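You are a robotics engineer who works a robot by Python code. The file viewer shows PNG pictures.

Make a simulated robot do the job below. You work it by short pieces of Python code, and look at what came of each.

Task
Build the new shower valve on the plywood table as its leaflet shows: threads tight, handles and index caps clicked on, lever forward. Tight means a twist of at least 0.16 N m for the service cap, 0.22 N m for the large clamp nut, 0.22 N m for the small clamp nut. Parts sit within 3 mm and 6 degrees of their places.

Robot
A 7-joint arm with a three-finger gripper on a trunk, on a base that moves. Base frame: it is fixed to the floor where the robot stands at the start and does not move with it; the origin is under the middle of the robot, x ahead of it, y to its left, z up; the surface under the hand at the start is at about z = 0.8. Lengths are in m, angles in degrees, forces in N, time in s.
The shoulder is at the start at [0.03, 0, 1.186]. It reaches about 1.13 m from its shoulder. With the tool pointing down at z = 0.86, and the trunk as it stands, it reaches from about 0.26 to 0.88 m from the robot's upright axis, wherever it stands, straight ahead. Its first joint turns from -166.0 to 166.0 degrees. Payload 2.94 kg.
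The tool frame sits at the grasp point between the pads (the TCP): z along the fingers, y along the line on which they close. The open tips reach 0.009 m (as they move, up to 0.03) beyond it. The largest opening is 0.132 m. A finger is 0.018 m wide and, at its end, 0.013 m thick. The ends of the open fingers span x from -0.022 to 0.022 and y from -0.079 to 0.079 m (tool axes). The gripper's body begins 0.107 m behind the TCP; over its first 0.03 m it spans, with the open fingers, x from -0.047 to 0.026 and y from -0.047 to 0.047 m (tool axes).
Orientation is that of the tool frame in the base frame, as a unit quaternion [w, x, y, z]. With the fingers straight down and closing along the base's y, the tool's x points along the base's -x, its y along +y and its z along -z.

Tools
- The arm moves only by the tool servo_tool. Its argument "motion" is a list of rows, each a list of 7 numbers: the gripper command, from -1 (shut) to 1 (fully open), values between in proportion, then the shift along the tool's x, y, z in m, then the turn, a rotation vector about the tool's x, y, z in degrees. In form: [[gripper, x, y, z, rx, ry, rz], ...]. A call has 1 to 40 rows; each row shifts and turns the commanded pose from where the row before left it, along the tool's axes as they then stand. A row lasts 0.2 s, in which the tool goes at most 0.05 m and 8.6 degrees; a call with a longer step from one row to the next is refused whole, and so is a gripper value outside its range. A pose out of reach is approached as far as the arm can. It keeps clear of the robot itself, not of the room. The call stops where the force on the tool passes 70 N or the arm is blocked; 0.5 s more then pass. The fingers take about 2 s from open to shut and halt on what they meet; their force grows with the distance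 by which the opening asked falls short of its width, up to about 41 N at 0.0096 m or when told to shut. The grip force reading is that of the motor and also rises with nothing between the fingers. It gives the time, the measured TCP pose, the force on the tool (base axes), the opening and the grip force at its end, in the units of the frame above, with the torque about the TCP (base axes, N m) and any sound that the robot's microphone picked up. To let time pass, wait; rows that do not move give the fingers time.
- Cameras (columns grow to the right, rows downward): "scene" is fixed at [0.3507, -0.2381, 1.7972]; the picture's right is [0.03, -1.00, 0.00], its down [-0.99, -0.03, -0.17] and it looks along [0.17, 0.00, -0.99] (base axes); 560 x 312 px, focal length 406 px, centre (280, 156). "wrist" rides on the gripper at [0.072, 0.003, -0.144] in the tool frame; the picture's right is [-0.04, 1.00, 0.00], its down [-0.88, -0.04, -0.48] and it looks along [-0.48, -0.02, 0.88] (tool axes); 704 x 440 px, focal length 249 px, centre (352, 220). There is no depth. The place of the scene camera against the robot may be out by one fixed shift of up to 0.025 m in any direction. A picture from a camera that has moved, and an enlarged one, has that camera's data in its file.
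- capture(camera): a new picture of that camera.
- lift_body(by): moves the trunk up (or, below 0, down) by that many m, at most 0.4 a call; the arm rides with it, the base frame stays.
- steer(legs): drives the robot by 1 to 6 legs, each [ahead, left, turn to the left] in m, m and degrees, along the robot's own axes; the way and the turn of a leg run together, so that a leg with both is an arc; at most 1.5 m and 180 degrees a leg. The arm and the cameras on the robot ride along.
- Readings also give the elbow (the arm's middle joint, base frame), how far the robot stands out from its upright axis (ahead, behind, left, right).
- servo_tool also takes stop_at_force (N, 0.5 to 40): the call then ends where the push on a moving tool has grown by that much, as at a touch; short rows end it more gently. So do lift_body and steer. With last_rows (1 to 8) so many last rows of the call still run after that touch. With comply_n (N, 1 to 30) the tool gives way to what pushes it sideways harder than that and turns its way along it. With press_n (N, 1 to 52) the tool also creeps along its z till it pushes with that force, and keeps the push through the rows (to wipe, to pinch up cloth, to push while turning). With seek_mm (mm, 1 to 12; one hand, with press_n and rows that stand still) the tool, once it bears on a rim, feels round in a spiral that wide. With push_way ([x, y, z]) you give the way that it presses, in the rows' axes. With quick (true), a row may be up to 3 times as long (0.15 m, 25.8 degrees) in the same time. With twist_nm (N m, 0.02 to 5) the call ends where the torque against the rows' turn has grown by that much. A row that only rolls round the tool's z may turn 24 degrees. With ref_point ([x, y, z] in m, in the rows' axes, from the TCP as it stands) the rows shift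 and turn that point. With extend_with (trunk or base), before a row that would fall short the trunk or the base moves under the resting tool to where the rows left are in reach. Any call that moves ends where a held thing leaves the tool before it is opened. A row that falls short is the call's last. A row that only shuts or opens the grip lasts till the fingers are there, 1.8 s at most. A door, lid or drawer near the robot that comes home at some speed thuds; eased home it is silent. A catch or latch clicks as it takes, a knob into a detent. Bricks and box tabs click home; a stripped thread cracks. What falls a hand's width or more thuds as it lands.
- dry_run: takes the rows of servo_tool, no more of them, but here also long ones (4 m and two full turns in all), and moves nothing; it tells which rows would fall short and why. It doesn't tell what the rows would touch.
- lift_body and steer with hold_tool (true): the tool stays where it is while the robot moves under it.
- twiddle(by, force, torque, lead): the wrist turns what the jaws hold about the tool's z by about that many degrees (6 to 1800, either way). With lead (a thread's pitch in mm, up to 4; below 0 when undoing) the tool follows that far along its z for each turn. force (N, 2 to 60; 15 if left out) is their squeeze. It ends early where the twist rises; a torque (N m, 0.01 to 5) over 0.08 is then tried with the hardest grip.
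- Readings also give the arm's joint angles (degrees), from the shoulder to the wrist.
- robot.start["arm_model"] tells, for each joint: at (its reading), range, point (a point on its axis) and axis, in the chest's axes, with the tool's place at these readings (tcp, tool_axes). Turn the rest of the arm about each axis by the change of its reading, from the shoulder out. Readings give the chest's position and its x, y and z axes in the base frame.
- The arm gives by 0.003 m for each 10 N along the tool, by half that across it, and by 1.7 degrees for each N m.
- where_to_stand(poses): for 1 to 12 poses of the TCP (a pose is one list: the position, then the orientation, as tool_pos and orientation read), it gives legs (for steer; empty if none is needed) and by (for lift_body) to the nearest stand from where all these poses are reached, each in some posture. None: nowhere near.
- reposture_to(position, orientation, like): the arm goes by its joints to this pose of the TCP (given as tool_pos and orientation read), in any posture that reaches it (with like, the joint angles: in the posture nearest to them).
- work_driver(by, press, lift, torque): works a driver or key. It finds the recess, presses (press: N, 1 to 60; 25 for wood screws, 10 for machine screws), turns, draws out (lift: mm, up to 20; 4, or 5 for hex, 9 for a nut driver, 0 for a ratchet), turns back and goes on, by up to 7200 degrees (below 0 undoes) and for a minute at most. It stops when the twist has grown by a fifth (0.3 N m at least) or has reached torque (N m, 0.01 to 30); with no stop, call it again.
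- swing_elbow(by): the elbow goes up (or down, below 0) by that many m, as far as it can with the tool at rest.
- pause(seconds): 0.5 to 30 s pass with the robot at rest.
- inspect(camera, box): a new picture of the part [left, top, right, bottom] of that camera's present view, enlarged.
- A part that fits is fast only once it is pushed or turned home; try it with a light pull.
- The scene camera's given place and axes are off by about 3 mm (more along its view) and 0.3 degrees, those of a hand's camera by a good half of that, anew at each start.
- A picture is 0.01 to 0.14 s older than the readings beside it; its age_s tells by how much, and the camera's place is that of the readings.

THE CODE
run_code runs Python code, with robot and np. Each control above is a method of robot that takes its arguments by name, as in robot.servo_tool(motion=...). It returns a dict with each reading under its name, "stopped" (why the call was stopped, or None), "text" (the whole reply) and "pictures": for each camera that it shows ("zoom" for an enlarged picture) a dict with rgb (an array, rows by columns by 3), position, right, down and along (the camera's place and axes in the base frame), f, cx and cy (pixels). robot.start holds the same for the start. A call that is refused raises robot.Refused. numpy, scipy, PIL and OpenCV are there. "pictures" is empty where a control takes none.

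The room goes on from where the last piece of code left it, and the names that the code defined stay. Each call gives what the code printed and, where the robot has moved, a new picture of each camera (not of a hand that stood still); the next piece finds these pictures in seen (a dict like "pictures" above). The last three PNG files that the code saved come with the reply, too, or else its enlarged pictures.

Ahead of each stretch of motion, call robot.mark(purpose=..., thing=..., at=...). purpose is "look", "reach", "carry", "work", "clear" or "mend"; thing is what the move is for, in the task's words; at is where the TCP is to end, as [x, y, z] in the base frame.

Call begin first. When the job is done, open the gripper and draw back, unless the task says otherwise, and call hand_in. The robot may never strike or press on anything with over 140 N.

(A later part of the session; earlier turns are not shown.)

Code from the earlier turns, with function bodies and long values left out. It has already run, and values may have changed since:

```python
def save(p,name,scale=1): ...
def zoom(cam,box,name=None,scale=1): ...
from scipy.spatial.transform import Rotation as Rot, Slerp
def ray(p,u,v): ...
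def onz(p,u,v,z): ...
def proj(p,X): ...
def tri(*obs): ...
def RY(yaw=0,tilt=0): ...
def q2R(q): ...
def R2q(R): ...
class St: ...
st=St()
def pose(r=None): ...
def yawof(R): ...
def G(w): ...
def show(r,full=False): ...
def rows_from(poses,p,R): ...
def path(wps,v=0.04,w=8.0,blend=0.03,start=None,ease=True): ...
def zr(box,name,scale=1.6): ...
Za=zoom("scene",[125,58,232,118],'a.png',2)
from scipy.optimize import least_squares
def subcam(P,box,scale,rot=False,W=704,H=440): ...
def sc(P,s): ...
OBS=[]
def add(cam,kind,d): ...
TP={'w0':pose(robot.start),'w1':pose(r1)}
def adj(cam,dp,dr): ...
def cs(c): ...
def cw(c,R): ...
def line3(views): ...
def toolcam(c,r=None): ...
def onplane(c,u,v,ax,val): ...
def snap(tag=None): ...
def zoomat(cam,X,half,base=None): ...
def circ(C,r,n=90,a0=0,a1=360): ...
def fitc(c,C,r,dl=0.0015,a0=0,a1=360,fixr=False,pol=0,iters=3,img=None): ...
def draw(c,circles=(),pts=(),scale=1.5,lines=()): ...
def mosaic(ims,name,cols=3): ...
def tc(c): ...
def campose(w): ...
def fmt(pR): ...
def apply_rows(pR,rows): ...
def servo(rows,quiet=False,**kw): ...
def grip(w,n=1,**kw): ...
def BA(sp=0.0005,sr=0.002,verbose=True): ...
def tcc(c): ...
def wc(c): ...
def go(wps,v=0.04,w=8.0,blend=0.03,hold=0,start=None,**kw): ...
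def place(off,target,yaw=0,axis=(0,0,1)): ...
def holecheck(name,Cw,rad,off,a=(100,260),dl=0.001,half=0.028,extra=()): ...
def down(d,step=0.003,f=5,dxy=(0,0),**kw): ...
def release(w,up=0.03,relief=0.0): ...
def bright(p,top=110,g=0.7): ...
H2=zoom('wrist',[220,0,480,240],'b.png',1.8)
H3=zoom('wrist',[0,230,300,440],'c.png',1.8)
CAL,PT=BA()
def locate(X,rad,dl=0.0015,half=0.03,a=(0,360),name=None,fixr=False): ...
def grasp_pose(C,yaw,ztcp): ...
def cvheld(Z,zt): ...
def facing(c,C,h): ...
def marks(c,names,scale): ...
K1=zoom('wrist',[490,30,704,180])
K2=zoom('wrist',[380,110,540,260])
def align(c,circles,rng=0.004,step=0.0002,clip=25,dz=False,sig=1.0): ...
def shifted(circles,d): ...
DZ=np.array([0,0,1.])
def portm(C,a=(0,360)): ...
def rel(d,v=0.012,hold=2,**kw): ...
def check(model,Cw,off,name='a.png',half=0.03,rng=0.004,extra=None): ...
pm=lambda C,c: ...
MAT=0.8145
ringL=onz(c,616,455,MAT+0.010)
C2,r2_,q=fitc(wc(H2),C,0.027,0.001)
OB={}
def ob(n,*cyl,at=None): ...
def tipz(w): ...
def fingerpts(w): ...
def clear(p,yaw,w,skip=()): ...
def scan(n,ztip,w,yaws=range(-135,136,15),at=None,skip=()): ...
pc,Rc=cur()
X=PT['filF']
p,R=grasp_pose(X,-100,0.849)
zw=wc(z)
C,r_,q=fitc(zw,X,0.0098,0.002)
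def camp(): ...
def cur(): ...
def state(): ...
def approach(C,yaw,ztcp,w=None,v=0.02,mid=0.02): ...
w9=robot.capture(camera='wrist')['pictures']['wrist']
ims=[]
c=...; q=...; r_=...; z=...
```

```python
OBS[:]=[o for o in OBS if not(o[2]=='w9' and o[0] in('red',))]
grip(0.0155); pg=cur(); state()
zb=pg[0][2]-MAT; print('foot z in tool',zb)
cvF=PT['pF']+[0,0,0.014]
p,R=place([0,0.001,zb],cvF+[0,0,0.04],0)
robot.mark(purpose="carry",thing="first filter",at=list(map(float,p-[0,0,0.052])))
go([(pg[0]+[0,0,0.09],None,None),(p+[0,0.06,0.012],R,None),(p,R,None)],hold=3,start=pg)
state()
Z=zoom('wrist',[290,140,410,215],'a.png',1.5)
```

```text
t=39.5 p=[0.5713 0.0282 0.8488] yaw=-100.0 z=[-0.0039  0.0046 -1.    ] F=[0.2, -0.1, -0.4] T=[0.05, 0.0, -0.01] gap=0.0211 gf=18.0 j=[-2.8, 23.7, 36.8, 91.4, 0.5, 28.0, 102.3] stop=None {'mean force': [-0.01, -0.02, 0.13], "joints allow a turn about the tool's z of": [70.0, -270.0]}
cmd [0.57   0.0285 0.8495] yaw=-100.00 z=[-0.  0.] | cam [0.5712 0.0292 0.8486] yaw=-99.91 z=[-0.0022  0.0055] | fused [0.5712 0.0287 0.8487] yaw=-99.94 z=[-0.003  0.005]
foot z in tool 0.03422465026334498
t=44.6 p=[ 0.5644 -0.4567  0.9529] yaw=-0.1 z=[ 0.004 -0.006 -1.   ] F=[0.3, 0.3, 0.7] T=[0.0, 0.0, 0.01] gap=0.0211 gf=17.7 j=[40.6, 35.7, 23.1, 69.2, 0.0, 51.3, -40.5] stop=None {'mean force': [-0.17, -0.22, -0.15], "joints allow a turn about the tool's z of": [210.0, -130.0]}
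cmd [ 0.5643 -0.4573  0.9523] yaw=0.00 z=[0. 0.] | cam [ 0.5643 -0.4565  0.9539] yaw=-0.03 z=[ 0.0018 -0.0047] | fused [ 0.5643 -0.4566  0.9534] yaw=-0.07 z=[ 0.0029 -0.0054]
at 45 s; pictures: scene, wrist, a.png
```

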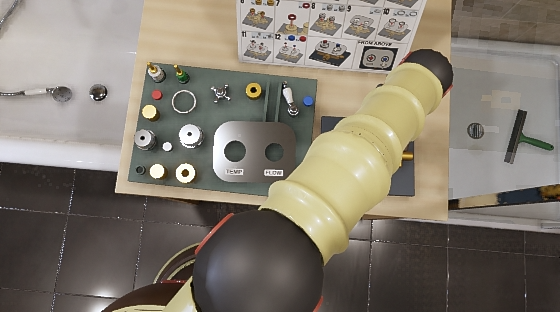

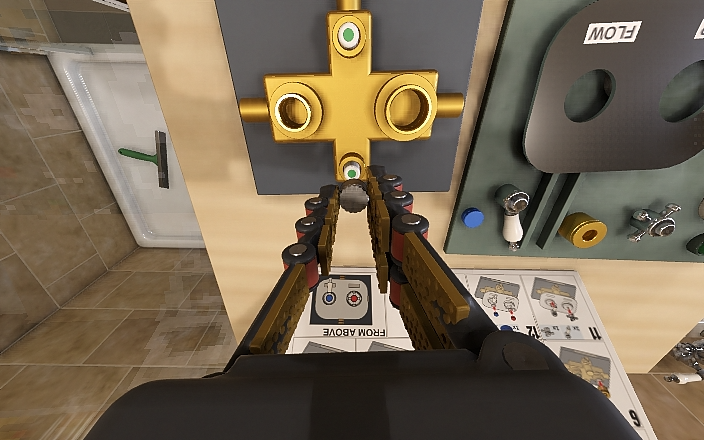

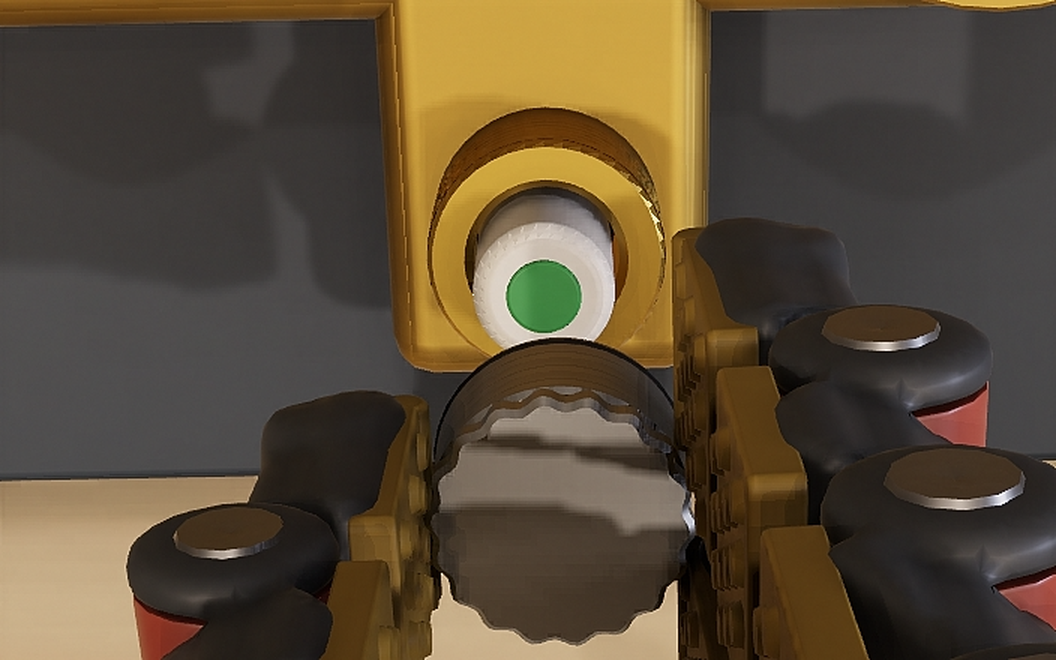

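```python
def bossL(C): return [(C,0.0162),(C,0.0183),(C-0.001*DZ,0.0152)]
def bossS(C): return [(C,0.0123),(C,0.0144),(C-0.001*DZ,0.0113)]
w10=robot.capture(camera='wrist')['pictures']['wrist']; TP['w10']=campose(w10)
ims=[]
PT['dotF']=PT['pF']+[0,0,0.014];PT['dotN']=PT['pN']+[0,0,0.014]
for n,m in dict(pL=bossL(PT['pL']),pS=bossS(PT['pS']),pN=[(PT['pN'],0.0126),(PT['pN'],0.009)],pF=[(PT['pF'],0.0126,70,290),(PT['pF'],0.009,100,260)],dotF=[(PT['dotF'],0.004)],dotN=[(PT['dotN'],0.004)]).items():
    z=zoomat('wrist',PT[n],0.025,w10); c=wc(z); d,s=align(c,m,0.003,0.0003); print(n,d,round(s,2)); add(z,'w10',{n:proj(c,PT[n]+d)})
    ims.append(draw(c,shifted(m,d),scale=0.7))
mosaic(ims,'b.png',3)
Sv=zoom('scene',[335,115,415,190])
for n in('dotF','dotN'):
    c=cs(Sv); d,s=align(c,[(PT[n],0.004)],0.002); add(Sv,'s',{n:proj(c,PT[n]+d)})
d,s=align(wc(K2),[(PT['dotF'],0.004)],0.004); TP['w8']=campose(K2); add(K2,'w8',{'dotF':proj(wc(K2),PT['dotF']+d)})
d,s=align(wc(K2),bossL(PT['pL']),0.004); add(K2,'w8',{'pL':proj(wc(K2),PT['pL']+d)})
add(sc(K1,1.8),'w8',dict(blue=(713,500),lever=(937,190),matFR=(757,743),boardFL=(394,577)))
add(sc(H3,1.8),'w7',dict(dotF=(369,698)))
old=dict(PT); CAL,P2=BA(0.0008,0.002); PT.update(P2)
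tz=tcc(Z)
for zz in (zb,):
    d,s=align(tz,[(np.array([0,0.001,zz-0.0005]),0.0104,-70,70)],0.002,0.0001); print('foot',d+[0,0.001,zz],s)
    d2,s=align(tz,[(np.array([0,0.001,zz-0.0155]),0.0105,100,260)],0.002,0.0001); print('top',d2+[0,0.001,zz-0.0155],s)
save(draw(tz,[(d+[0,0.001,zb-0.0005],0.0104),(d2+[0,0.001,zb-0.0155],0.0105)],scale=2),'a.png')
```

```text
pL [ 0.0005 -0.0001  0.    ] 0.61
pS [ 0.0005 -0.0005  0.    ] 0.84
pN [ 0.0003 -0.0003  0.    ] 0.92
pF [ 0.0007 -0.0002  0.    ] 0.88
dotF [ 0.0001 -0.0004  0.    ] 0.99
dotN [ 0.0011 -0.0006  0.    ] 0.99
cost 70.3439460111303 n 384
scene [-0.0086 -0.009   0.0064  0.001   0.0013 -0.002 ] [0.0026 0.003  0.0022 0.0029 0.0027 0.0017]
wrist [-0.0001 -0.001   0.0008 -0.0013 -0.0033  0.    ] [0.0007 0.0007 0.0016 0.0013 0.0016 0.0016]
['w0', 'w1', 'w2', 'w3', 'w4', 'w5', 'w6', 'w7', 'w9', 'w10', 'w8']
[[ 0.0003 -0.0004  0.0007 -0.0001  0.0001  0.0001]
 [ 0.0003 -0.0006  0.0005  0.0018 -0.0003  0.0008]
 [ 0.0014 -0.0002 -0.0003 -0.0017 -0.0004 -0.0005]
 [-0.0003  0.0002 -0.0003 -0.0013  0.0008  0.0003]
 [-0.0016 -0.0001 -0.0005  0.0003  0.0007  0.0006]
 [ 0.0004  0.0002  0.0003 -0.0003 -0.0005 -0.001 ]
 [-0.0003  0.0003 -0.0001  0.0004  0.0002 -0.0003]
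 [ 0.0008  0.0004 -0.     -0.0014 -0.0004  0.    ]
 [-0.0004 -0.0005  0.001  -0.0006 -0.0016  0.001 ]
 [-0.0002  0.     -0.0007 -0.      0.0003 -0.0006]
 [-0.0005  0.001  -0.0004 -0.0003 -0.0001 -0.    ]]
blue [ 0.6469 -0.3094  0.8244] [0.9 1.3 1.2 2.1 1.4 1.7 1.  1.3 0.7]
boardFL [ 0.609  -0.3447  0.8213] [0.7 1.6 1.4 1.5 2.1 0.1 1.5]
boardFR [ 0.6041 -0.5724  0.8205] [0.1 0. ]
capF [0.6032 0.0778 0.8476] [2.8 1.3 1.5 2.1]
capN [0.4581 0.0481 0.848 ] [1.4 1.1 0.2]
cross [ 0.6592 -0.0914  0.8455] [1.5 0.8 1.1 1.9 0.6 0.5 2.5]
cvA [ 0.6145 -0.1838  0.8414] [2.1 0.8 0.1 0.6 0.2 1. ]
cvB [ 0.7173 -0.0355  0.8412] [0.5 0.5 1.  0.6 0.6 0.5 0.7]
dotF [ 0.5645 -0.4578  0.8755] [0.1 3.7 0.2 1.2]
dotN [ 0.4606 -0.4555  0.8727] [0.2 1.3]
filF [0.5698 0.0275 0.83  ] [0.1 0.2]
filN [0.5213 0.0331 0.8296] [2.2 1.4 0.7 0.8]
gtip [0.7015 0.0073 0.8975] [0.2 0.9 0.7 1.6 0.5 0.5 0.5]
holder [0.4636 0.0985 0.8221] [0.4 0.3]
holeL [ 0.5128 -0.1327  0.8319] [0.3 0.3]
holeS [ 0.5125 -0.2278  0.8322] [0.3 1.2 0.3 0.3]
lever [ 0.6183 -0.2729  0.8461] [6.  2.3 1.1 0.9 0.3 0.6 2.3 1.2 1. ]
matFR [ 0.7064 -0.3325  0.8141] [1.4 0.4 1.7 1.2 0.5 0.5 1.7]
matNL [0.4366 0.1297 0.812 ] [1.6 1. ]
matNR [ 0.4008 -0.3082  0.8052] [0.2 0.9]
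nutL [ 0.4561 -0.0174  0.8402] [0.9 0.3 0.2]
nutS [ 0.6664 -0.173   0.84  ] [0.6 0.4 0.7 0.5 1.4 0.3 0.4 0.2]
pF [ 0.5642 -0.4575  0.8641] [1.7 0.4 0.3 0.4]
pL [ 0.5134 -0.4085  0.8743] [0.4 2.1 0.2 0.3 0.3 0.2 0.8]
pN [ 0.4604 -0.4553  0.8638] [0.3 0.3 1.8 0.4 0.2]
pS [ 0.5113 -0.5043  0.8738] [0.2 0.3 0.4 1.5 0.4 0.2]
railL [ 0.6943 -0.2093  0.8283] [0.5 0.3 0.3 0.6 0.5 0.6 0.6]
railR [ 0.692  -0.2387  0.8276] [0.8 1.  0.3]
red [0.6542 0.0704 0.8244] [2.2 0.3 2.5 0.9]
slvL [ 0.5464 -0.0269  0.8621] [0.3 0.7 1.9 1.1 0.1 0.5]
slvS [0.5346 0.0834 0.8628] [0.4 0.7 0.3]
wtip [0.7067 0.0718 0.8972] [1.  0.5 1.3 0.1 0.2]
foot [0.0002 0.0006 0.0342] 0.8015383867961425
top [-0.0003  0.0005  0.0187] 0.7618354058046063
at 45 s; pictures: b.png, a.png
```

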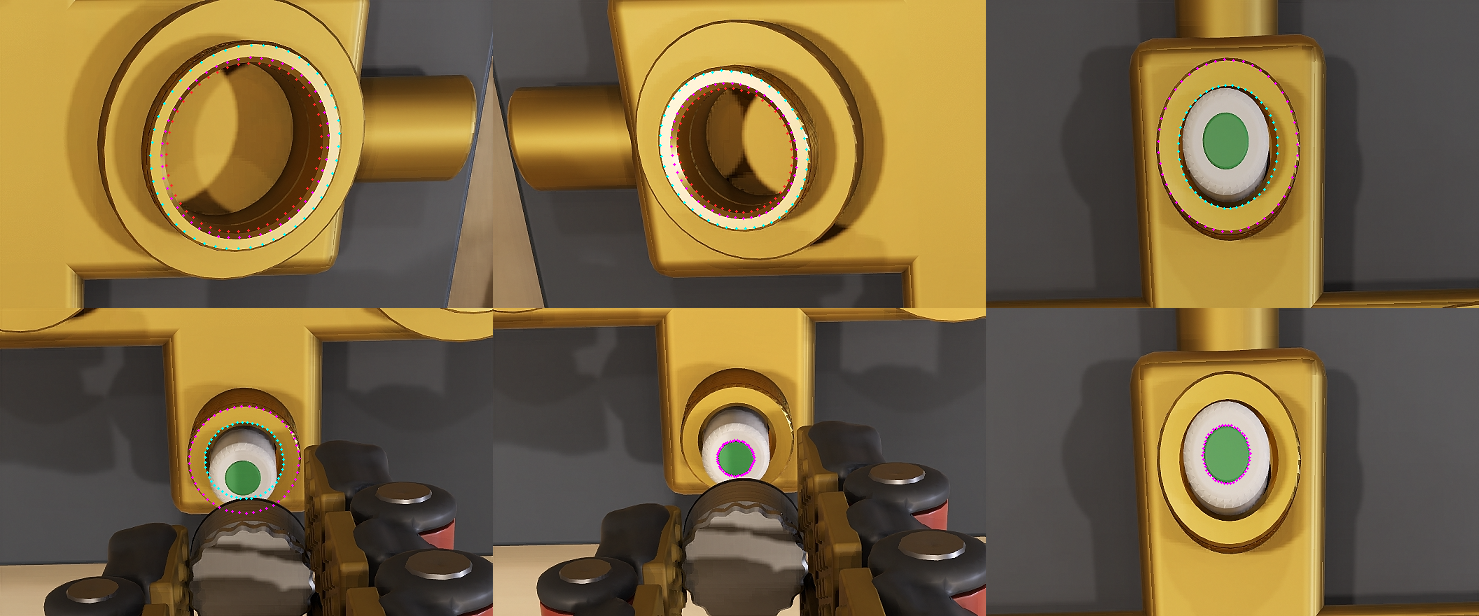

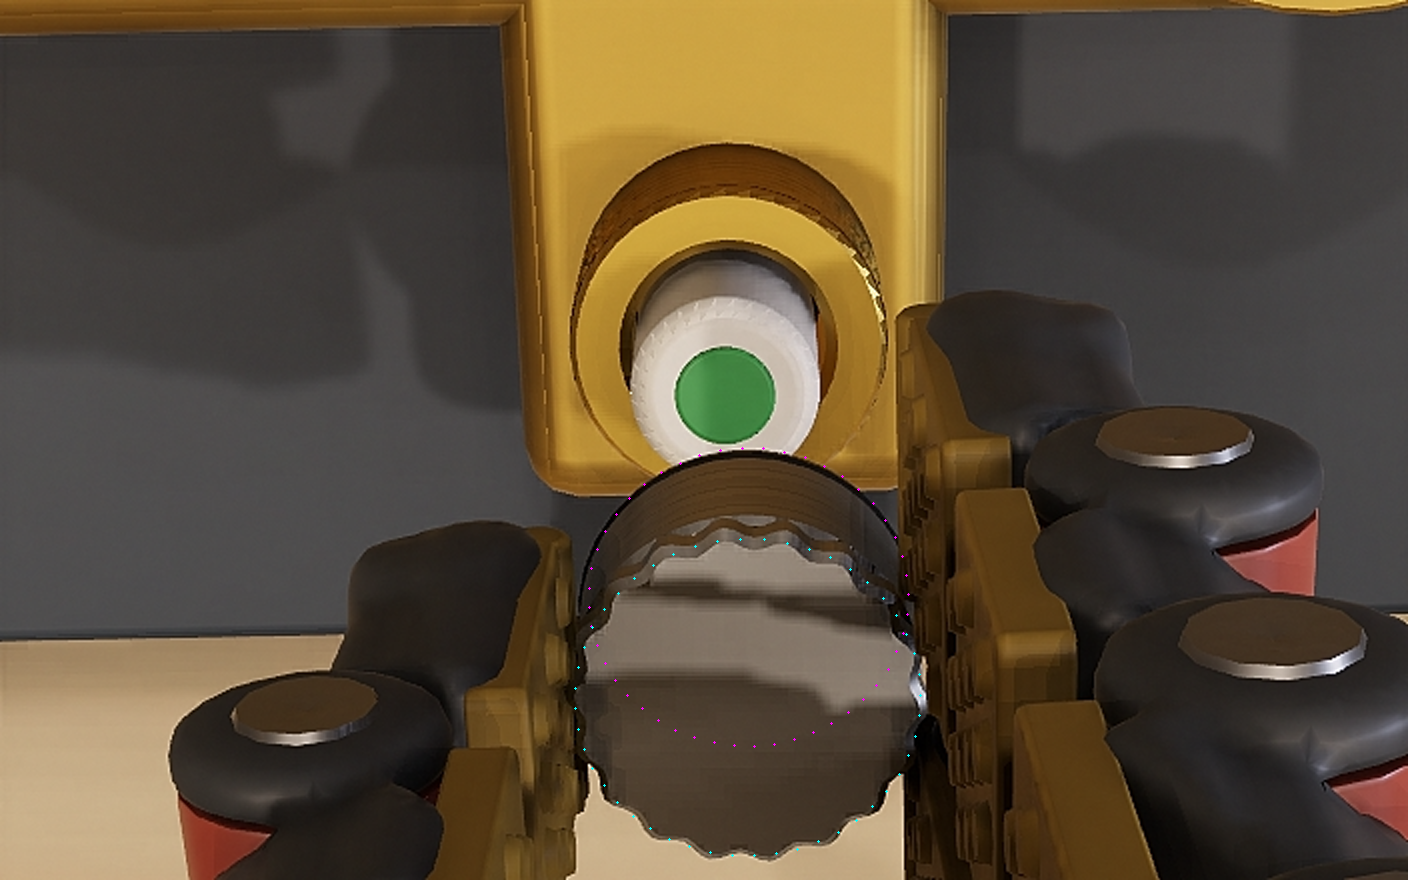

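```python
MAT=0.8138; GC=np.array([0,0.0002,0])
VC=np.array([0.5123,-0.4564,0]); VY=-1.23
def vp(a,b,z): 
    c_,s_=np.cos(np.radians(VY)),np.sin(np.radians(VY)); return VC+np.array([a*c_-b*s_,a*s_+b*c_,z])
PT['pF']=vp(0.052,0,0.864);PT['pN']=vp(-0.052,0,0.864);PT['pL']=vp(0,0.048,0.874);PT['pS']=vp(0,-0.048,0.874)
PT['dotF']=PT['pF']+[0,-0.0002,0.013];PT['dotN']=PT['pN']+[0.0002,-0.0003,0.013]
FE=dict(pL=lambda c:bossL(PT['pL']),pS=lambda c:bossS(PT['pS']),pN=lambda c:[(PT['pN'],0.0126),(PT['pN'],0.009)],pF=lambda c:[(PT['pF'],0.0126),(PT['pF'],0.009)],
        dotF=lambda c:[(PT['dotF'],0.004)],dotN=lambda c:[(PT['dotN'],0.004)])
def resect(names,name='b.png',rng=0.0035):
    w=robot.capture(camera='wrist')['pictures']['wrist']; ob_=[];ims=[];cs_=[]
    for n in names:
        c0=wc(w); m=FE[n](c0); C0=np.array(m[0][0])
        z=zoomat('wrist',C0,max(0.022,max(k[1] for k in m)*1.35),w); c=wc(z)
        d,s=align(c,m,rng,0.00025); ob_.append((z,C0,proj(c,C0+d),s)); print('  ',n,d[:2],round(s,2))
        ims.append(draw(c,shifted(m,d),scale=0.7))
    def res(x):
        o=[]
        for z,C0,uv,s in ob_:
            c=adj(wc(z),x[:3],x[3:]); o+=list((proj(c,C0)-uv)/(c['f']/0.2*0.00015))
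        return np.r_[o,x[:3]/0.0012,x[3:]/0.002]
    s=least_squares(res,np.zeros(6),x_scale=0.001,loss='soft_l1')
    x=s.x; st.fix=lambda z:adj(wc(z),x[:3],x[3:])
    c=st.fix(w); t=tcc(w)
    R=Rot.from_matrix(np.c_[c['right'],c['down'],c['along']]@np.c_[t['right'],t['down'],t['along']].T)
    p=c['position']-R.apply(t['position'])
    print('  corr',x,'res',np.abs(s.fun[:-6]).max().round(1),'tool',fmt((p,R)))
    if name: mosaic(ims,name,min(3,len(ims)))
    return p,R
off=np.array([0.0002,0.0005,0.0345])
pv=resect(['pL','pS','pN','dotN','dotF'],None)
c=st.fix(Z); d,s=align(c,[(PT['dotF'],0.004)],0.002); PT['dotF']=PT['dotF']+d; print('dotF',PT['dotF'],PT['dotF']-PT['pF'])
def moveoff(pv,off,target,yaw,axis=(0,0,1),v=0.015,hold=3,mid=None,**kw):
    p,R=place(off,target,yaw,axis); wps=[(p,R,None)]
    if mid: wps=[(p+[0,0,mid],R,None)]+wps
    return go(wps,v=v,hold=hold,start=pv,**kw)
moveoff(pv,off,PT['dotF']+[0,0,0.004],0,mid=0.012)
pv=resect(['pL','pS','pN','dotN']); foot=pv[0]+pv[1].apply(off); print('delta',PT['dotF']-foot)
Z=zoom('wrist',[290,140,410,215]); save(draw(st.fix(Z),[(PT['pF'],0.0126),(PT['dotF'],0.0073),(foot,0.0104)],scale=1.6),'a.png')
```

```text
pL [0.0001 0.0002] 0.48
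   pS [ 0.0004 -0.0001] 0.82
   pN [ 0.0003 -0.    ] 0.96
   dotN [0.0008 0.    ] 0.99
   dotF [ 0.0002 -0.    ] 0.99
  corr [-0.0003 -0.      0.0001  0.0001  0.     -0.0006] res 4.7 tool [ 0.5639 -0.4566  0.954 ] yaw=-0.06 z=[ 0.0017 -0.0046]
dotF [ 0.5642 -0.4578  0.877 ] [-0.0001 -0.0003  0.013 ]
t=46.1 p=[ 0.5631 -0.4587  0.9146] yaw=-0.1 z=[ 0.002  0.004 -1.   ] F=[-0.1, 0.0, -0.5] T=[-0.03, 0.0, -0.03] gap=0.0211 gf=17.7 j=[40.9, 38.7, 24.1, 68.0, 0.5, 49.0, -41.2] stop=None {'mean force': [-0.21, 0.04, 0.02], "joints allow a turn about the tool's z of": [210.0, -130.0]}
   pL [-0.0002 -0.0012] 0.58
   pS [-0.0002 -0.0009] 0.85
   pN [-0.    -0.001] 0.82
   dotN [ 0.0006 -0.001 ] 0.99
  corr [ 0.      0.0009  0.0006  0.0005 -0.0002  0.0003] res 6.1 tool [ 0.5631 -0.4583  0.9151] yaw=-0.06 z=[-0.      0.0064]
delta [ 0.0013 -0.0002 -0.0036]
at 46 s; pictures: scene, wrist, b.png, a.png
```

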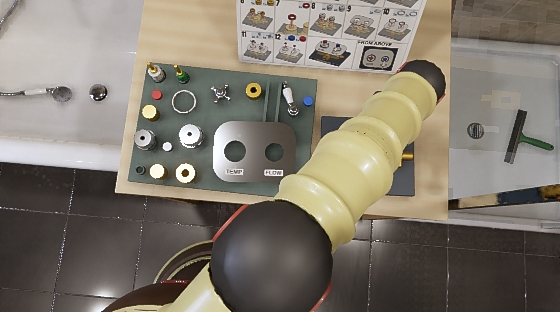

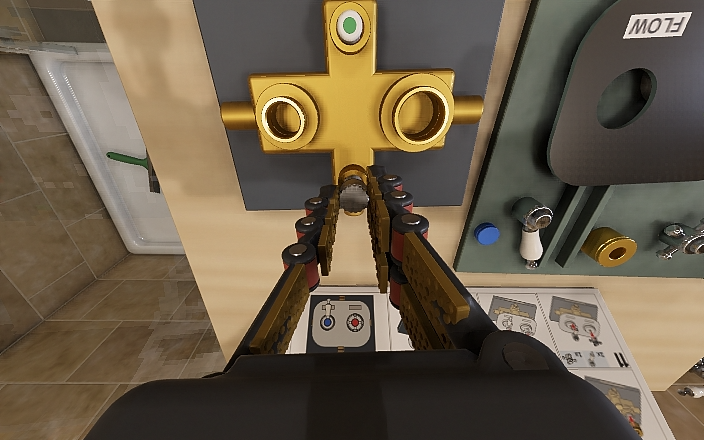

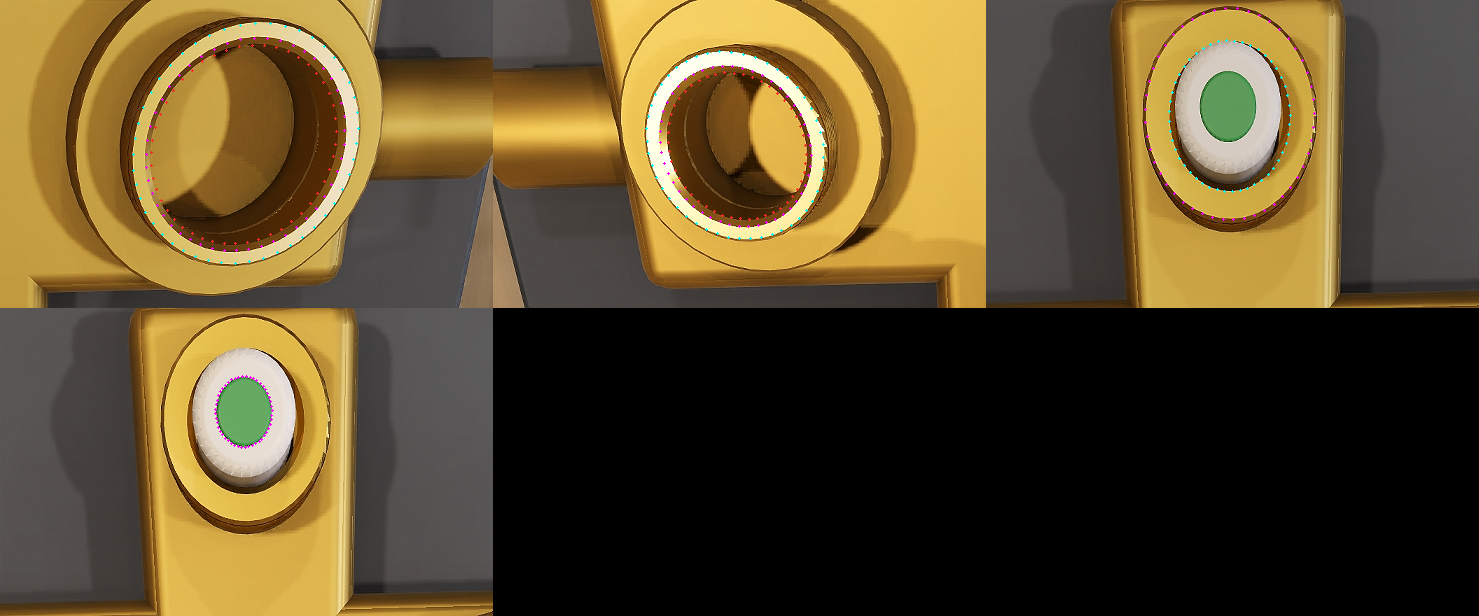

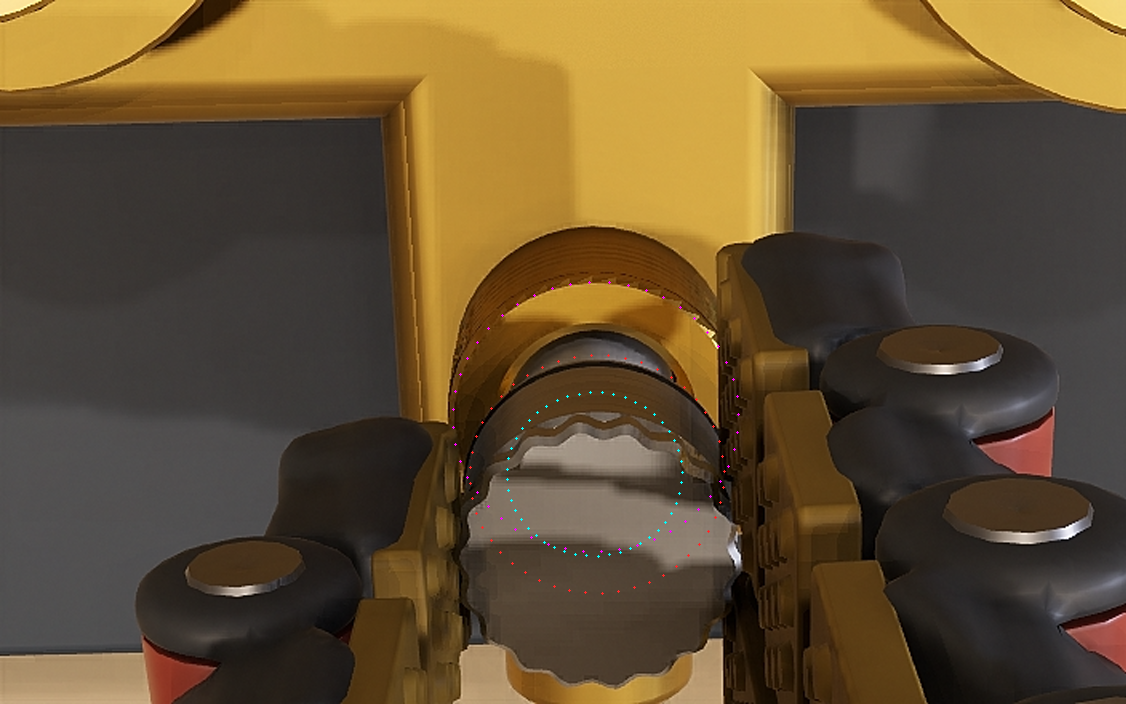

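```python
def insert(dxy,d,step=0.0025,f=6,first=0.0008,**kw):
    p,R=cur(); st.cmd=(p,R); rows=[[st.g,*map(float,R.inv().apply([dxy[0],dxy[1],-first])),0,0,0]]
    n=int(np.ceil((d-first)/step))
    rows+=[[st.g,*map(float,R.inv().apply([0,0,-(d-first)/n])),0,0,0]]*n
    return servo(rows,stop_at_force=f,**kw)
insert((0.0011,-0.0002),0.019)
pv=resect(['pL','pS','pN'],None); foot=pv[0]+pv[1].apply(off); print('foot',foot,'delta',PT['dotF']-foot)
Z=zoom('wrist',[290,140,410,215]); save(draw(st.fix(Z),[(PT['pF'],0.0126),(foot,0.0104)],scale=1.6),'a.png')
```

```text
t=48.1 p=[ 0.5657 -0.4578  0.8989] yaw=-0.1 z=[ 0.004  0.002 -1.   ] F=[-1.9, -0.9, 4.9] T=[-0.13, 0.12, 0.02] gap=0.0211 gf=17.4 j=[40.8, 40.1, 24.4, 67.3, 0.4, 47.9, -41.0] stop=None {"joints allow a turn about the tool's z of": [210.0, -130.0]}
   pL [ 0.0002 -0.0009] 0.75
   pS [ 0.0003 -0.0003] 0.85
   pN [ 0.0004 -0.0006] 0.61
  corr [-0.0003  0.0005  0.0008  0.0003 -0.0003 -0.0006] res 0.6 tool [ 0.5651 -0.4585  0.8987] yaw=-0.05 z=[-0.0004  0.0036]
foot [ 0.5649 -0.4579  0.8642] delta [-0.0007  0.0001  0.0128]
at 48 s; pictures: scene, wrist, a.png
```

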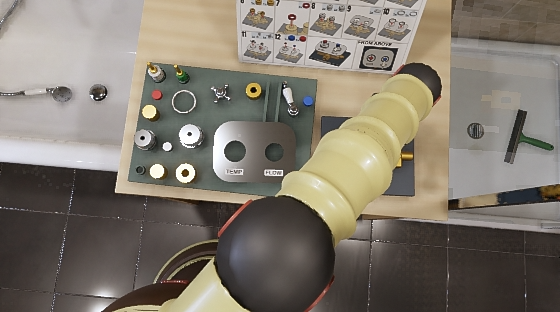

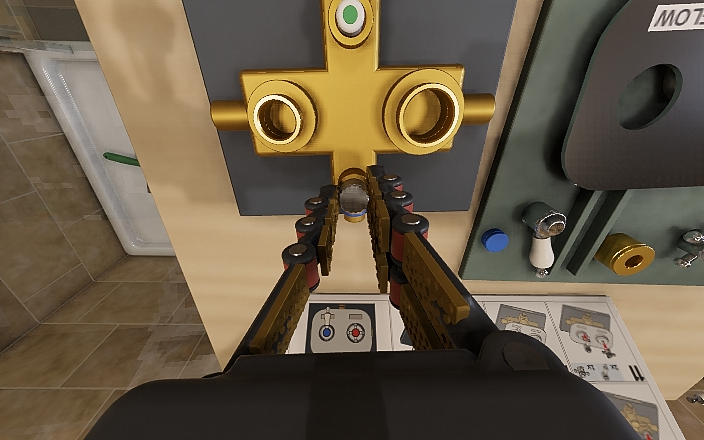

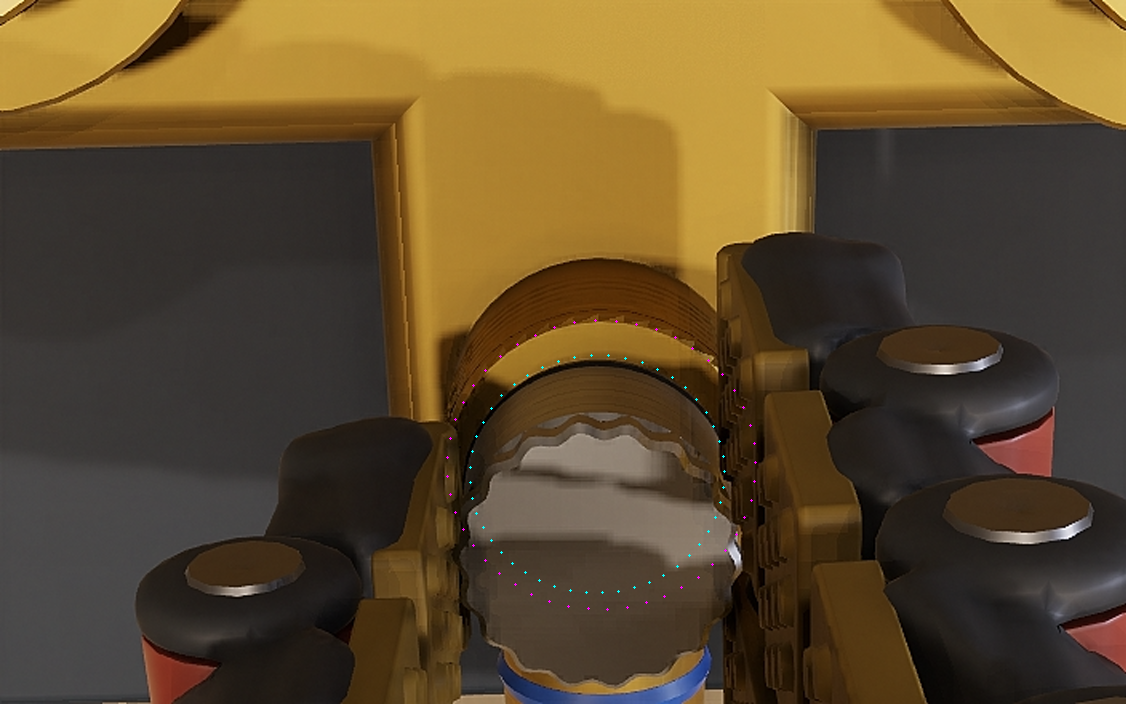

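```python
for n in list(OB):
    if n in PT and n not in('plate','rails'): OB[n]=[(np.array(PT[n][:2]),r_,z_) for _,r_,z_ in OB[n]]
OB.pop('filF'); scan('filN',0.818,0.030,range(70,115,5))
robot.mark(purpose="clear",thing="first filter",at=[0.565,-0.458,0.95])
release(0.030,relief=0.0015)
pc,Rc=cur()
X=PT['filN']; p,R=grasp_pose(X,92,0.849)
robot.mark(purpose="reach",thing="second filter",at=list(map(float,p)))
go([(pc+[0,0,0.06],Rc,None),(p+[0.003,-0.04,0.10],R,None),(p+[0,0,0.075],R,None),(p+[0,0,0.05],R,None)],hold=3)
state()
z=zoomat('wrist',X,0.03); zw=wc(z); d,s=align(zw,[(X,0.0102),(np.array([X[0],X[1],MAT+0.0005]),0.0104,*facing(zw,X,70))],0.003); C=X+d; print(C,s)
save(draw(zw,[(C,0.0102),([C[0],C[1],MAT],0.0104)],[X]),'a.png')
zoom('scene',[340,110,410,190],'b.png',2);
```

```text
filN [(70, 0.0038, 'slvS'), (75, 0.0058, 'slvS'), (80, 0.0081, 'slvS'), (85, 0.0104, 'slvS'), (90, 0.0121, 'capN'), (95, 0.0105, 'capN'), (100, 0.0085, 'capN'), (105, 0.0068, 'capN'), (110, 0.0058, 'slvS')]
t=49.2 p=[ 0.5657 -0.4582  0.8976] yaw=-0.1 z=[ 0.002  0.002 -1.   ] F=[-0.3, -0.1, -0.2] T=[-0.01, 0.02, 0.0] gap=0.0301 gf=0.2 j=[40.7, 40.0, 24.6, 67.5, 0.3, 47.7, -40.9] stop=None {"joints allow a turn about the tool's z of": [210.0, -130.0]}
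t=53.9 p=[0.5189 0.0329 0.899 ] yaw=91.9 z=[ 0.0029 -0.0028 -1.    ] F=[-0.1, 0.0, -0.2] T=[0.03, -0.02, 0.01] gap=0.0301 gf=0.0 j=[-3.8, 12.7, 38.5, 100.0, -0.2, 28.2, -88.0] stop=None {'mean force': [0.15, -0.17, -0.04], "joints allow a turn about the tool's z of": [260.0, -80.0]}
cmd [0.5215 0.0331 0.899 ] yaw=92.00 z=[ 0. -0.] | cam [0.5203 0.0328 0.8966] yaw=92.06 z=[ 0.0022 -0.0052] | fused [0.5196 0.0329 0.8978] yaw=92.00 z=[ 0.0025 -0.004 ]
[0.5219 0.0336 0.8296] 0.6729813015934435
at 54 s; pictures: scene, wrist, a.png, b.png
```

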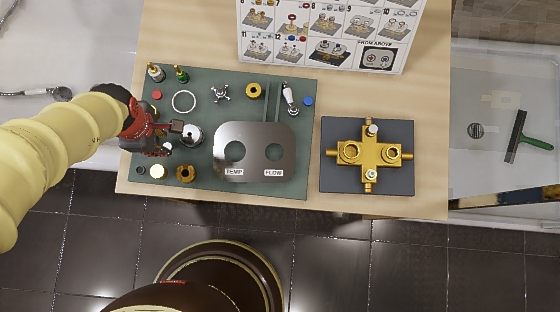

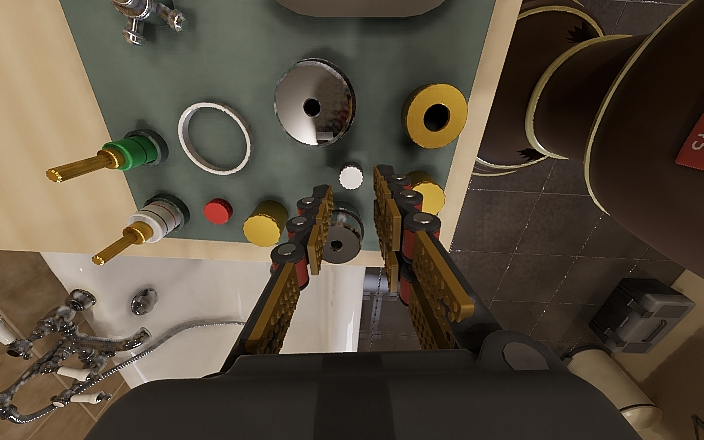

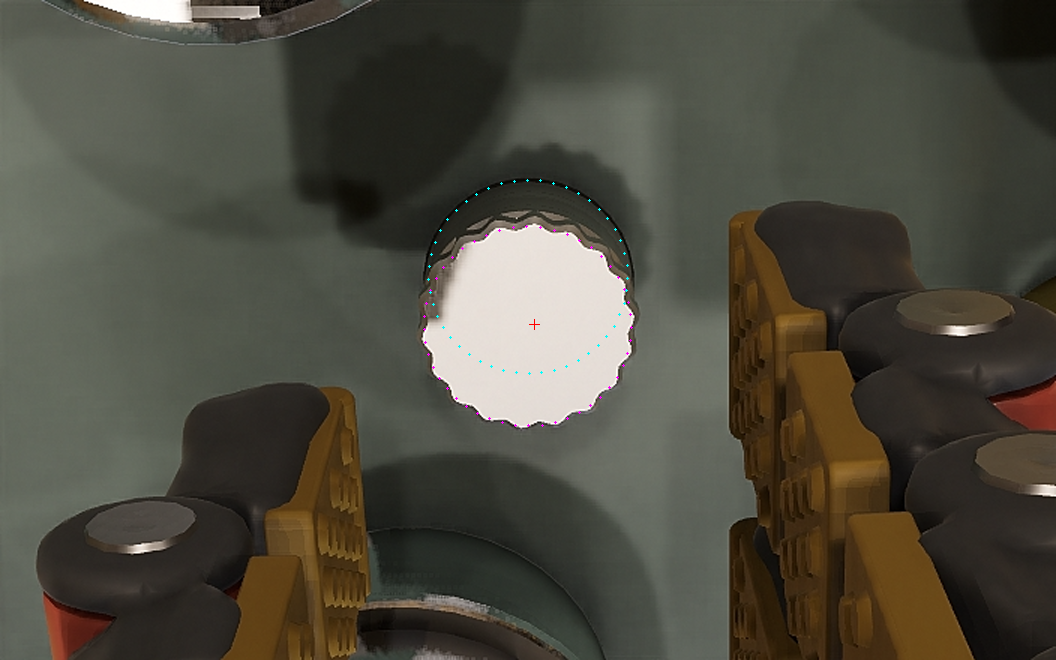

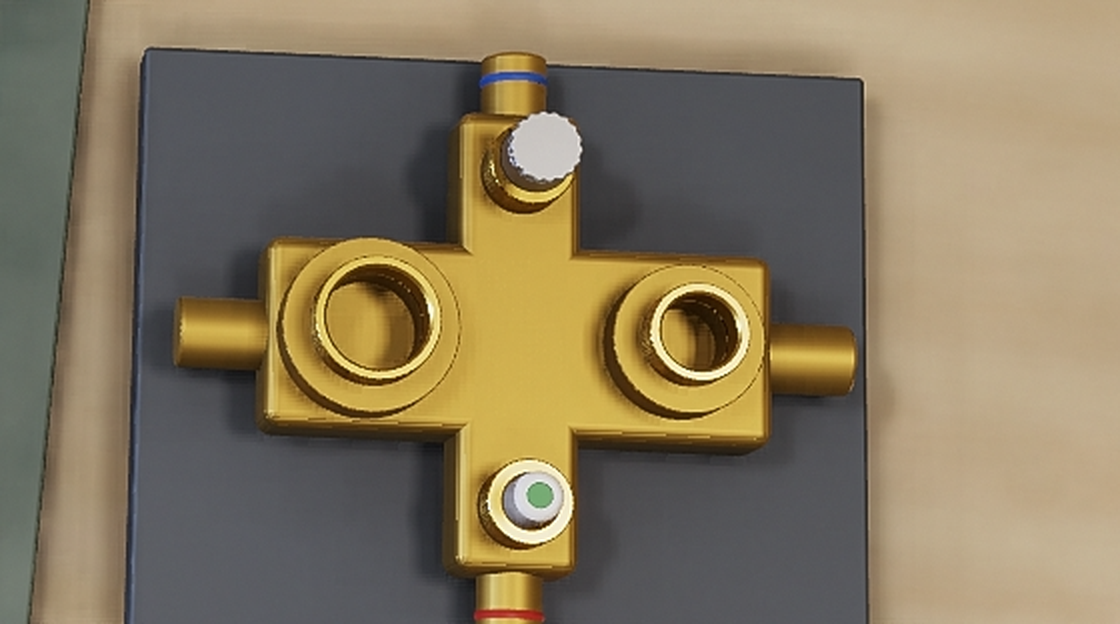

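```python
w11=robot.capture(camera='wrist')['pictures']['wrist']; TP['w11']=campose(w11)
ims=[]
for n,rad in dict(filN=0.0102,capF=0.0165,nutL=0.0098,slvS=0.0058,slvL=0.0058,wtip=0.0037,gtip=0.0037,ringL=0.0267).items():
    z=zoomat('wrist',PT[n],max(0.025,rad*1.3),w11); c=wc(z); d,s=align(c,[(PT[n],rad)]+([(PT[n],0.0297)] if n=='ringL' else []),0.003,0.0003); C1,r_,q=fitc(c,PT[n]+d,rad,0.0008); print(n,C1,C1-PT[n],round(r_,4),round(q,2)); add(z,'w11',{n:proj(c,C1)})
    ims.append(draw(c,[(C1,r_)],[PT[n]],0.7))
mosaic(ims,'b.png',3)
C1,r_,q=fitc(wc(H2),PT['ringL'],0.0267,0.0015); add(H2,'w7',{'ringL':proj(wc(H2),C1)})
C1,r_,q=fitc(cs(Za),PT['ringL'],0.0267,0.0015); add(Za,'s',{'ringL':proj(cs(Za),C1)})
keep={k:PT[k].copy() for k in('pF','pN','pL','pS','dotF','dotN')}
CALold=CAL.copy(); CALn,P2=BA(0.0008,0.002)
OB.pop('filN')
scan('capN',0.830,0.044);scan('capF',0.830,0.044)
```

```text
filN [0.5219 0.0335 0.8296] [0.0007 0.0004 0.    ] 0.0102 0.64
capF [0.6033 0.0776 0.8476] [ 0.0002 -0.0002  0.    ] 0.0164 0.62
nutL [ 0.4572 -0.0167  0.8402] [0.001  0.0008 0.    ] 0.0099 0.96
slvS [0.5349 0.083  0.8628] [ 0.0003 -0.0005  0.    ] 0.0057 0.79
slvL [ 0.5472 -0.0262  0.8621] [0.0008 0.0007 0.    ] 0.0055 0.76
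wtip [0.7045 0.0711 0.8972] [-0.0022 -0.0008  0.    ] 0.004 0.76
gtip [0.6993 0.0076 0.8975] [-0.0022  0.0003  0.    ] 0.004 0.63
ringL [0.6364 0.0016 0.8245] [-0.0015 -0.0002  0.    ] 0.0264 1.0
cost 76.1294820814 n 410
scene [-0.0082 -0.0079  0.0061  0.0004  0.0016 -0.0027] [0.0025 0.0029 0.0022 0.0028 0.0025 0.0015]
wrist [-0.     -0.0002  0.001   0.     -0.0028  0.0008] [0.0005 0.0005 0.0016 0.0011 0.0013 0.0015]
['w0', 'w1', 'w2', 'w3', 'w4', 'w5', 'w6', 'w7', 'w9', 'w10', 'w8', 'w11']
[[ 0.0004 -0.0002  0.0006  0.0002 -0.0001  0.0001]
 [ 0.0004 -0.0006  0.0005  0.0019 -0.0002  0.0012]
 [ 0.0017 -0.0003 -0.0005 -0.0016 -0.0002 -0.0006]
 [ 0.      0.0001 -0.0004 -0.001   0.0012  0.0002]
 [-0.0013 -0.0002 -0.0007  0.0005  0.0009  0.0006]
 [ 0.0005  0.0001  0.0004  0.0001 -0.0006 -0.0009]
 [-0.0003  0.0003 -0.0001  0.0003  0.0001 -0.0003]
 [ 0.0006  0.0004 -0.0005 -0.0019 -0.0008  0.0001]
 [-0.0004 -0.0002  0.0007 -0.0006 -0.0008  0.0013]
 [-0.0001  0.0001 -0.0007  0.0001  0.0002 -0.0006]
 [-0.0008  0.0011 -0.0004 -0.0002 -0.0002  0.0001]
 [-0.0005 -0.0003  0.0013 -0.0002 -0.0017 -0.0008]]
blue [ 0.6469 -0.3091  0.8241] [0.9 1.3 1.2 2.  1.4 1.7 0.9 1.4 0.7]
boardFL [ 0.609  -0.3444  0.8211] [0.7 1.6 1.4 1.6 2.1 0.1 1.5]
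boardFR [ 0.6039 -0.5721  0.8205] [0.1 0. ]
capF [0.6036 0.0781 0.847 ] [3.1 1.3 2.  1.1 1.2]
capN [0.4583 0.0485 0.8476] [1.6 1.1 0.3]
cross [ 0.6594 -0.0911  0.845 ] [1.5 0.9 1.1 1.9 0.6 0.5 2.4]
cvA [ 0.6146 -0.1835  0.841 ] [2.  0.8 0.2 0.6 0.2 1. ]
cvB [ 0.7175 -0.0353  0.8405] [0.5 0.6 1.  0.6 0.7 0.4 0.7]
dotF [ 0.5644 -0.4574  0.8753] [0.1 3.8 0.2 1.2]
dotN [ 0.4605 -0.4551  0.8725] [0.2 1.3]
filF [0.5701 0.0279 0.8295] [0.2 0.2]
filN [0.5215 0.0335 0.8291] [2.4 1.2 0.9 1.2 0.4]
gtip [0.7017 0.0076 0.8968] [0.3 0.7 0.6 2.1 0.5 0.8 0.3 0.6]
holder [0.4639 0.099  0.8215] [0.5 0.3]
holeL [ 0.513  -0.1323  0.8314] [0.4 0.3]
holeS [ 0.5126 -0.2274  0.8318] [0.3 1.3 0.4 0.3]
lever [ 0.6183 -0.2726  0.8458] [6.1 2.3 1.  1.  0.4 0.6 2.3 1.2 1.2]
matFR [ 0.7064 -0.3323  0.8138] [1.5 0.4 1.6 1.2 0.4 0.6 2.1]
matNL [0.437  0.1302 0.8114] [1.5 0.9]
matNR [ 0.4007 -0.3077  0.805 ] [0.2 0.9]
nutL [ 0.4563 -0.017   0.8399] [1.  0.4 0.1 0.5]
nutS [ 0.6665 -0.1727  0.8395] [0.6 0.4 0.7 0.5 1.4 0.3 0.4 0.2]
pF [ 0.5641 -0.4571  0.864 ] [1.7 0.4 0.3 0.4]
pL [ 0.5133 -0.4081  0.8742] [0.3 2.1 0.3 0.2 0.3 0.2 0.9]
pN [ 0.4604 -0.4548  0.8638] [0.3 0.3 1.9 0.4 0.2]
pS [ 0.5112 -0.5039  0.8738] [0.2 0.2 0.4 1.4 0.4 0.2]
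railL [ 0.6944 -0.209   0.8278] [0.5 0.3 0.3 0.6 0.5 0.6 0.6]
railR [ 0.692  -0.2385  0.8272] [0.8 0.9 0.3]
red [0.6546 0.0707 0.8236] [2.3 0.2 2.4 0.8]
ringL [0.6378 0.0015 0.8226] [0.2 0.1 0.6]
slvL [ 0.5467 -0.0266  0.8617] [0.1 0.3 2.2 0.7 0.5 0.9 1.2]
slvS [0.5348 0.0838 0.8621] [0.8 0.5 0.7 0.9]
wtip [0.7071 0.0721 0.8965] [0.9 0.6 1.4 0.1 0.2 0.3]
capN [(-135, 0.0046, 'nutL'), (-120, 0.0127, 'nutL'), (-105, 0.013, 'slvS'), (-90, 0.0123, 'slvS'), (-75, 0.0148, 'holder'), (-60, 0.0091, 'holder'), (-45, 0.006, 'holder'), (-30, 0.006, 'holder'), (-15, 0.0069, 'nutL'), (0, 0.0072, 'holder'), (15, 0.0061, 'holder'), (30, 0.006, 'holder'), (45, 0.0082, 'holder'), (60, 0.0138, 'holder'), (75, 0.0205, 'holder'), (90, 0.0178, 'slvS'), (105, 0.0172, 'slvS'), (120, 0.0108, 'nutL'), (135, 0.0033, 'nutL')]
capF [(-135, 0.004, 'red'), (-120, 0.0043, 'red'), (-105, 0.0042, 'slvS'), (-90, 0.0045, 'slvS'), (-75, 0.004, 'slvS'), (-60, 0.004, 'red'), (-45, 0.0084, 'red'), (-30, 0.0147, 'red'), (-15, 0.0217, 'red'), (0, 0.0184, 'ringL'), (15, 0.0153, 'slvS'), (30, 0.0077, 'slvS'), (45, 0.0005, 'slvS'), (60, -0.0008, 'slvS'), (75, 0.0042, 'slvS'), (90, 0.0045, 'slvS'), (105, 0.0013, 'slvS'), (120, -0.0011, 'slvS'), (135, 0.0048, 'slvS')]
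at 54 s; pictures: b.png
```

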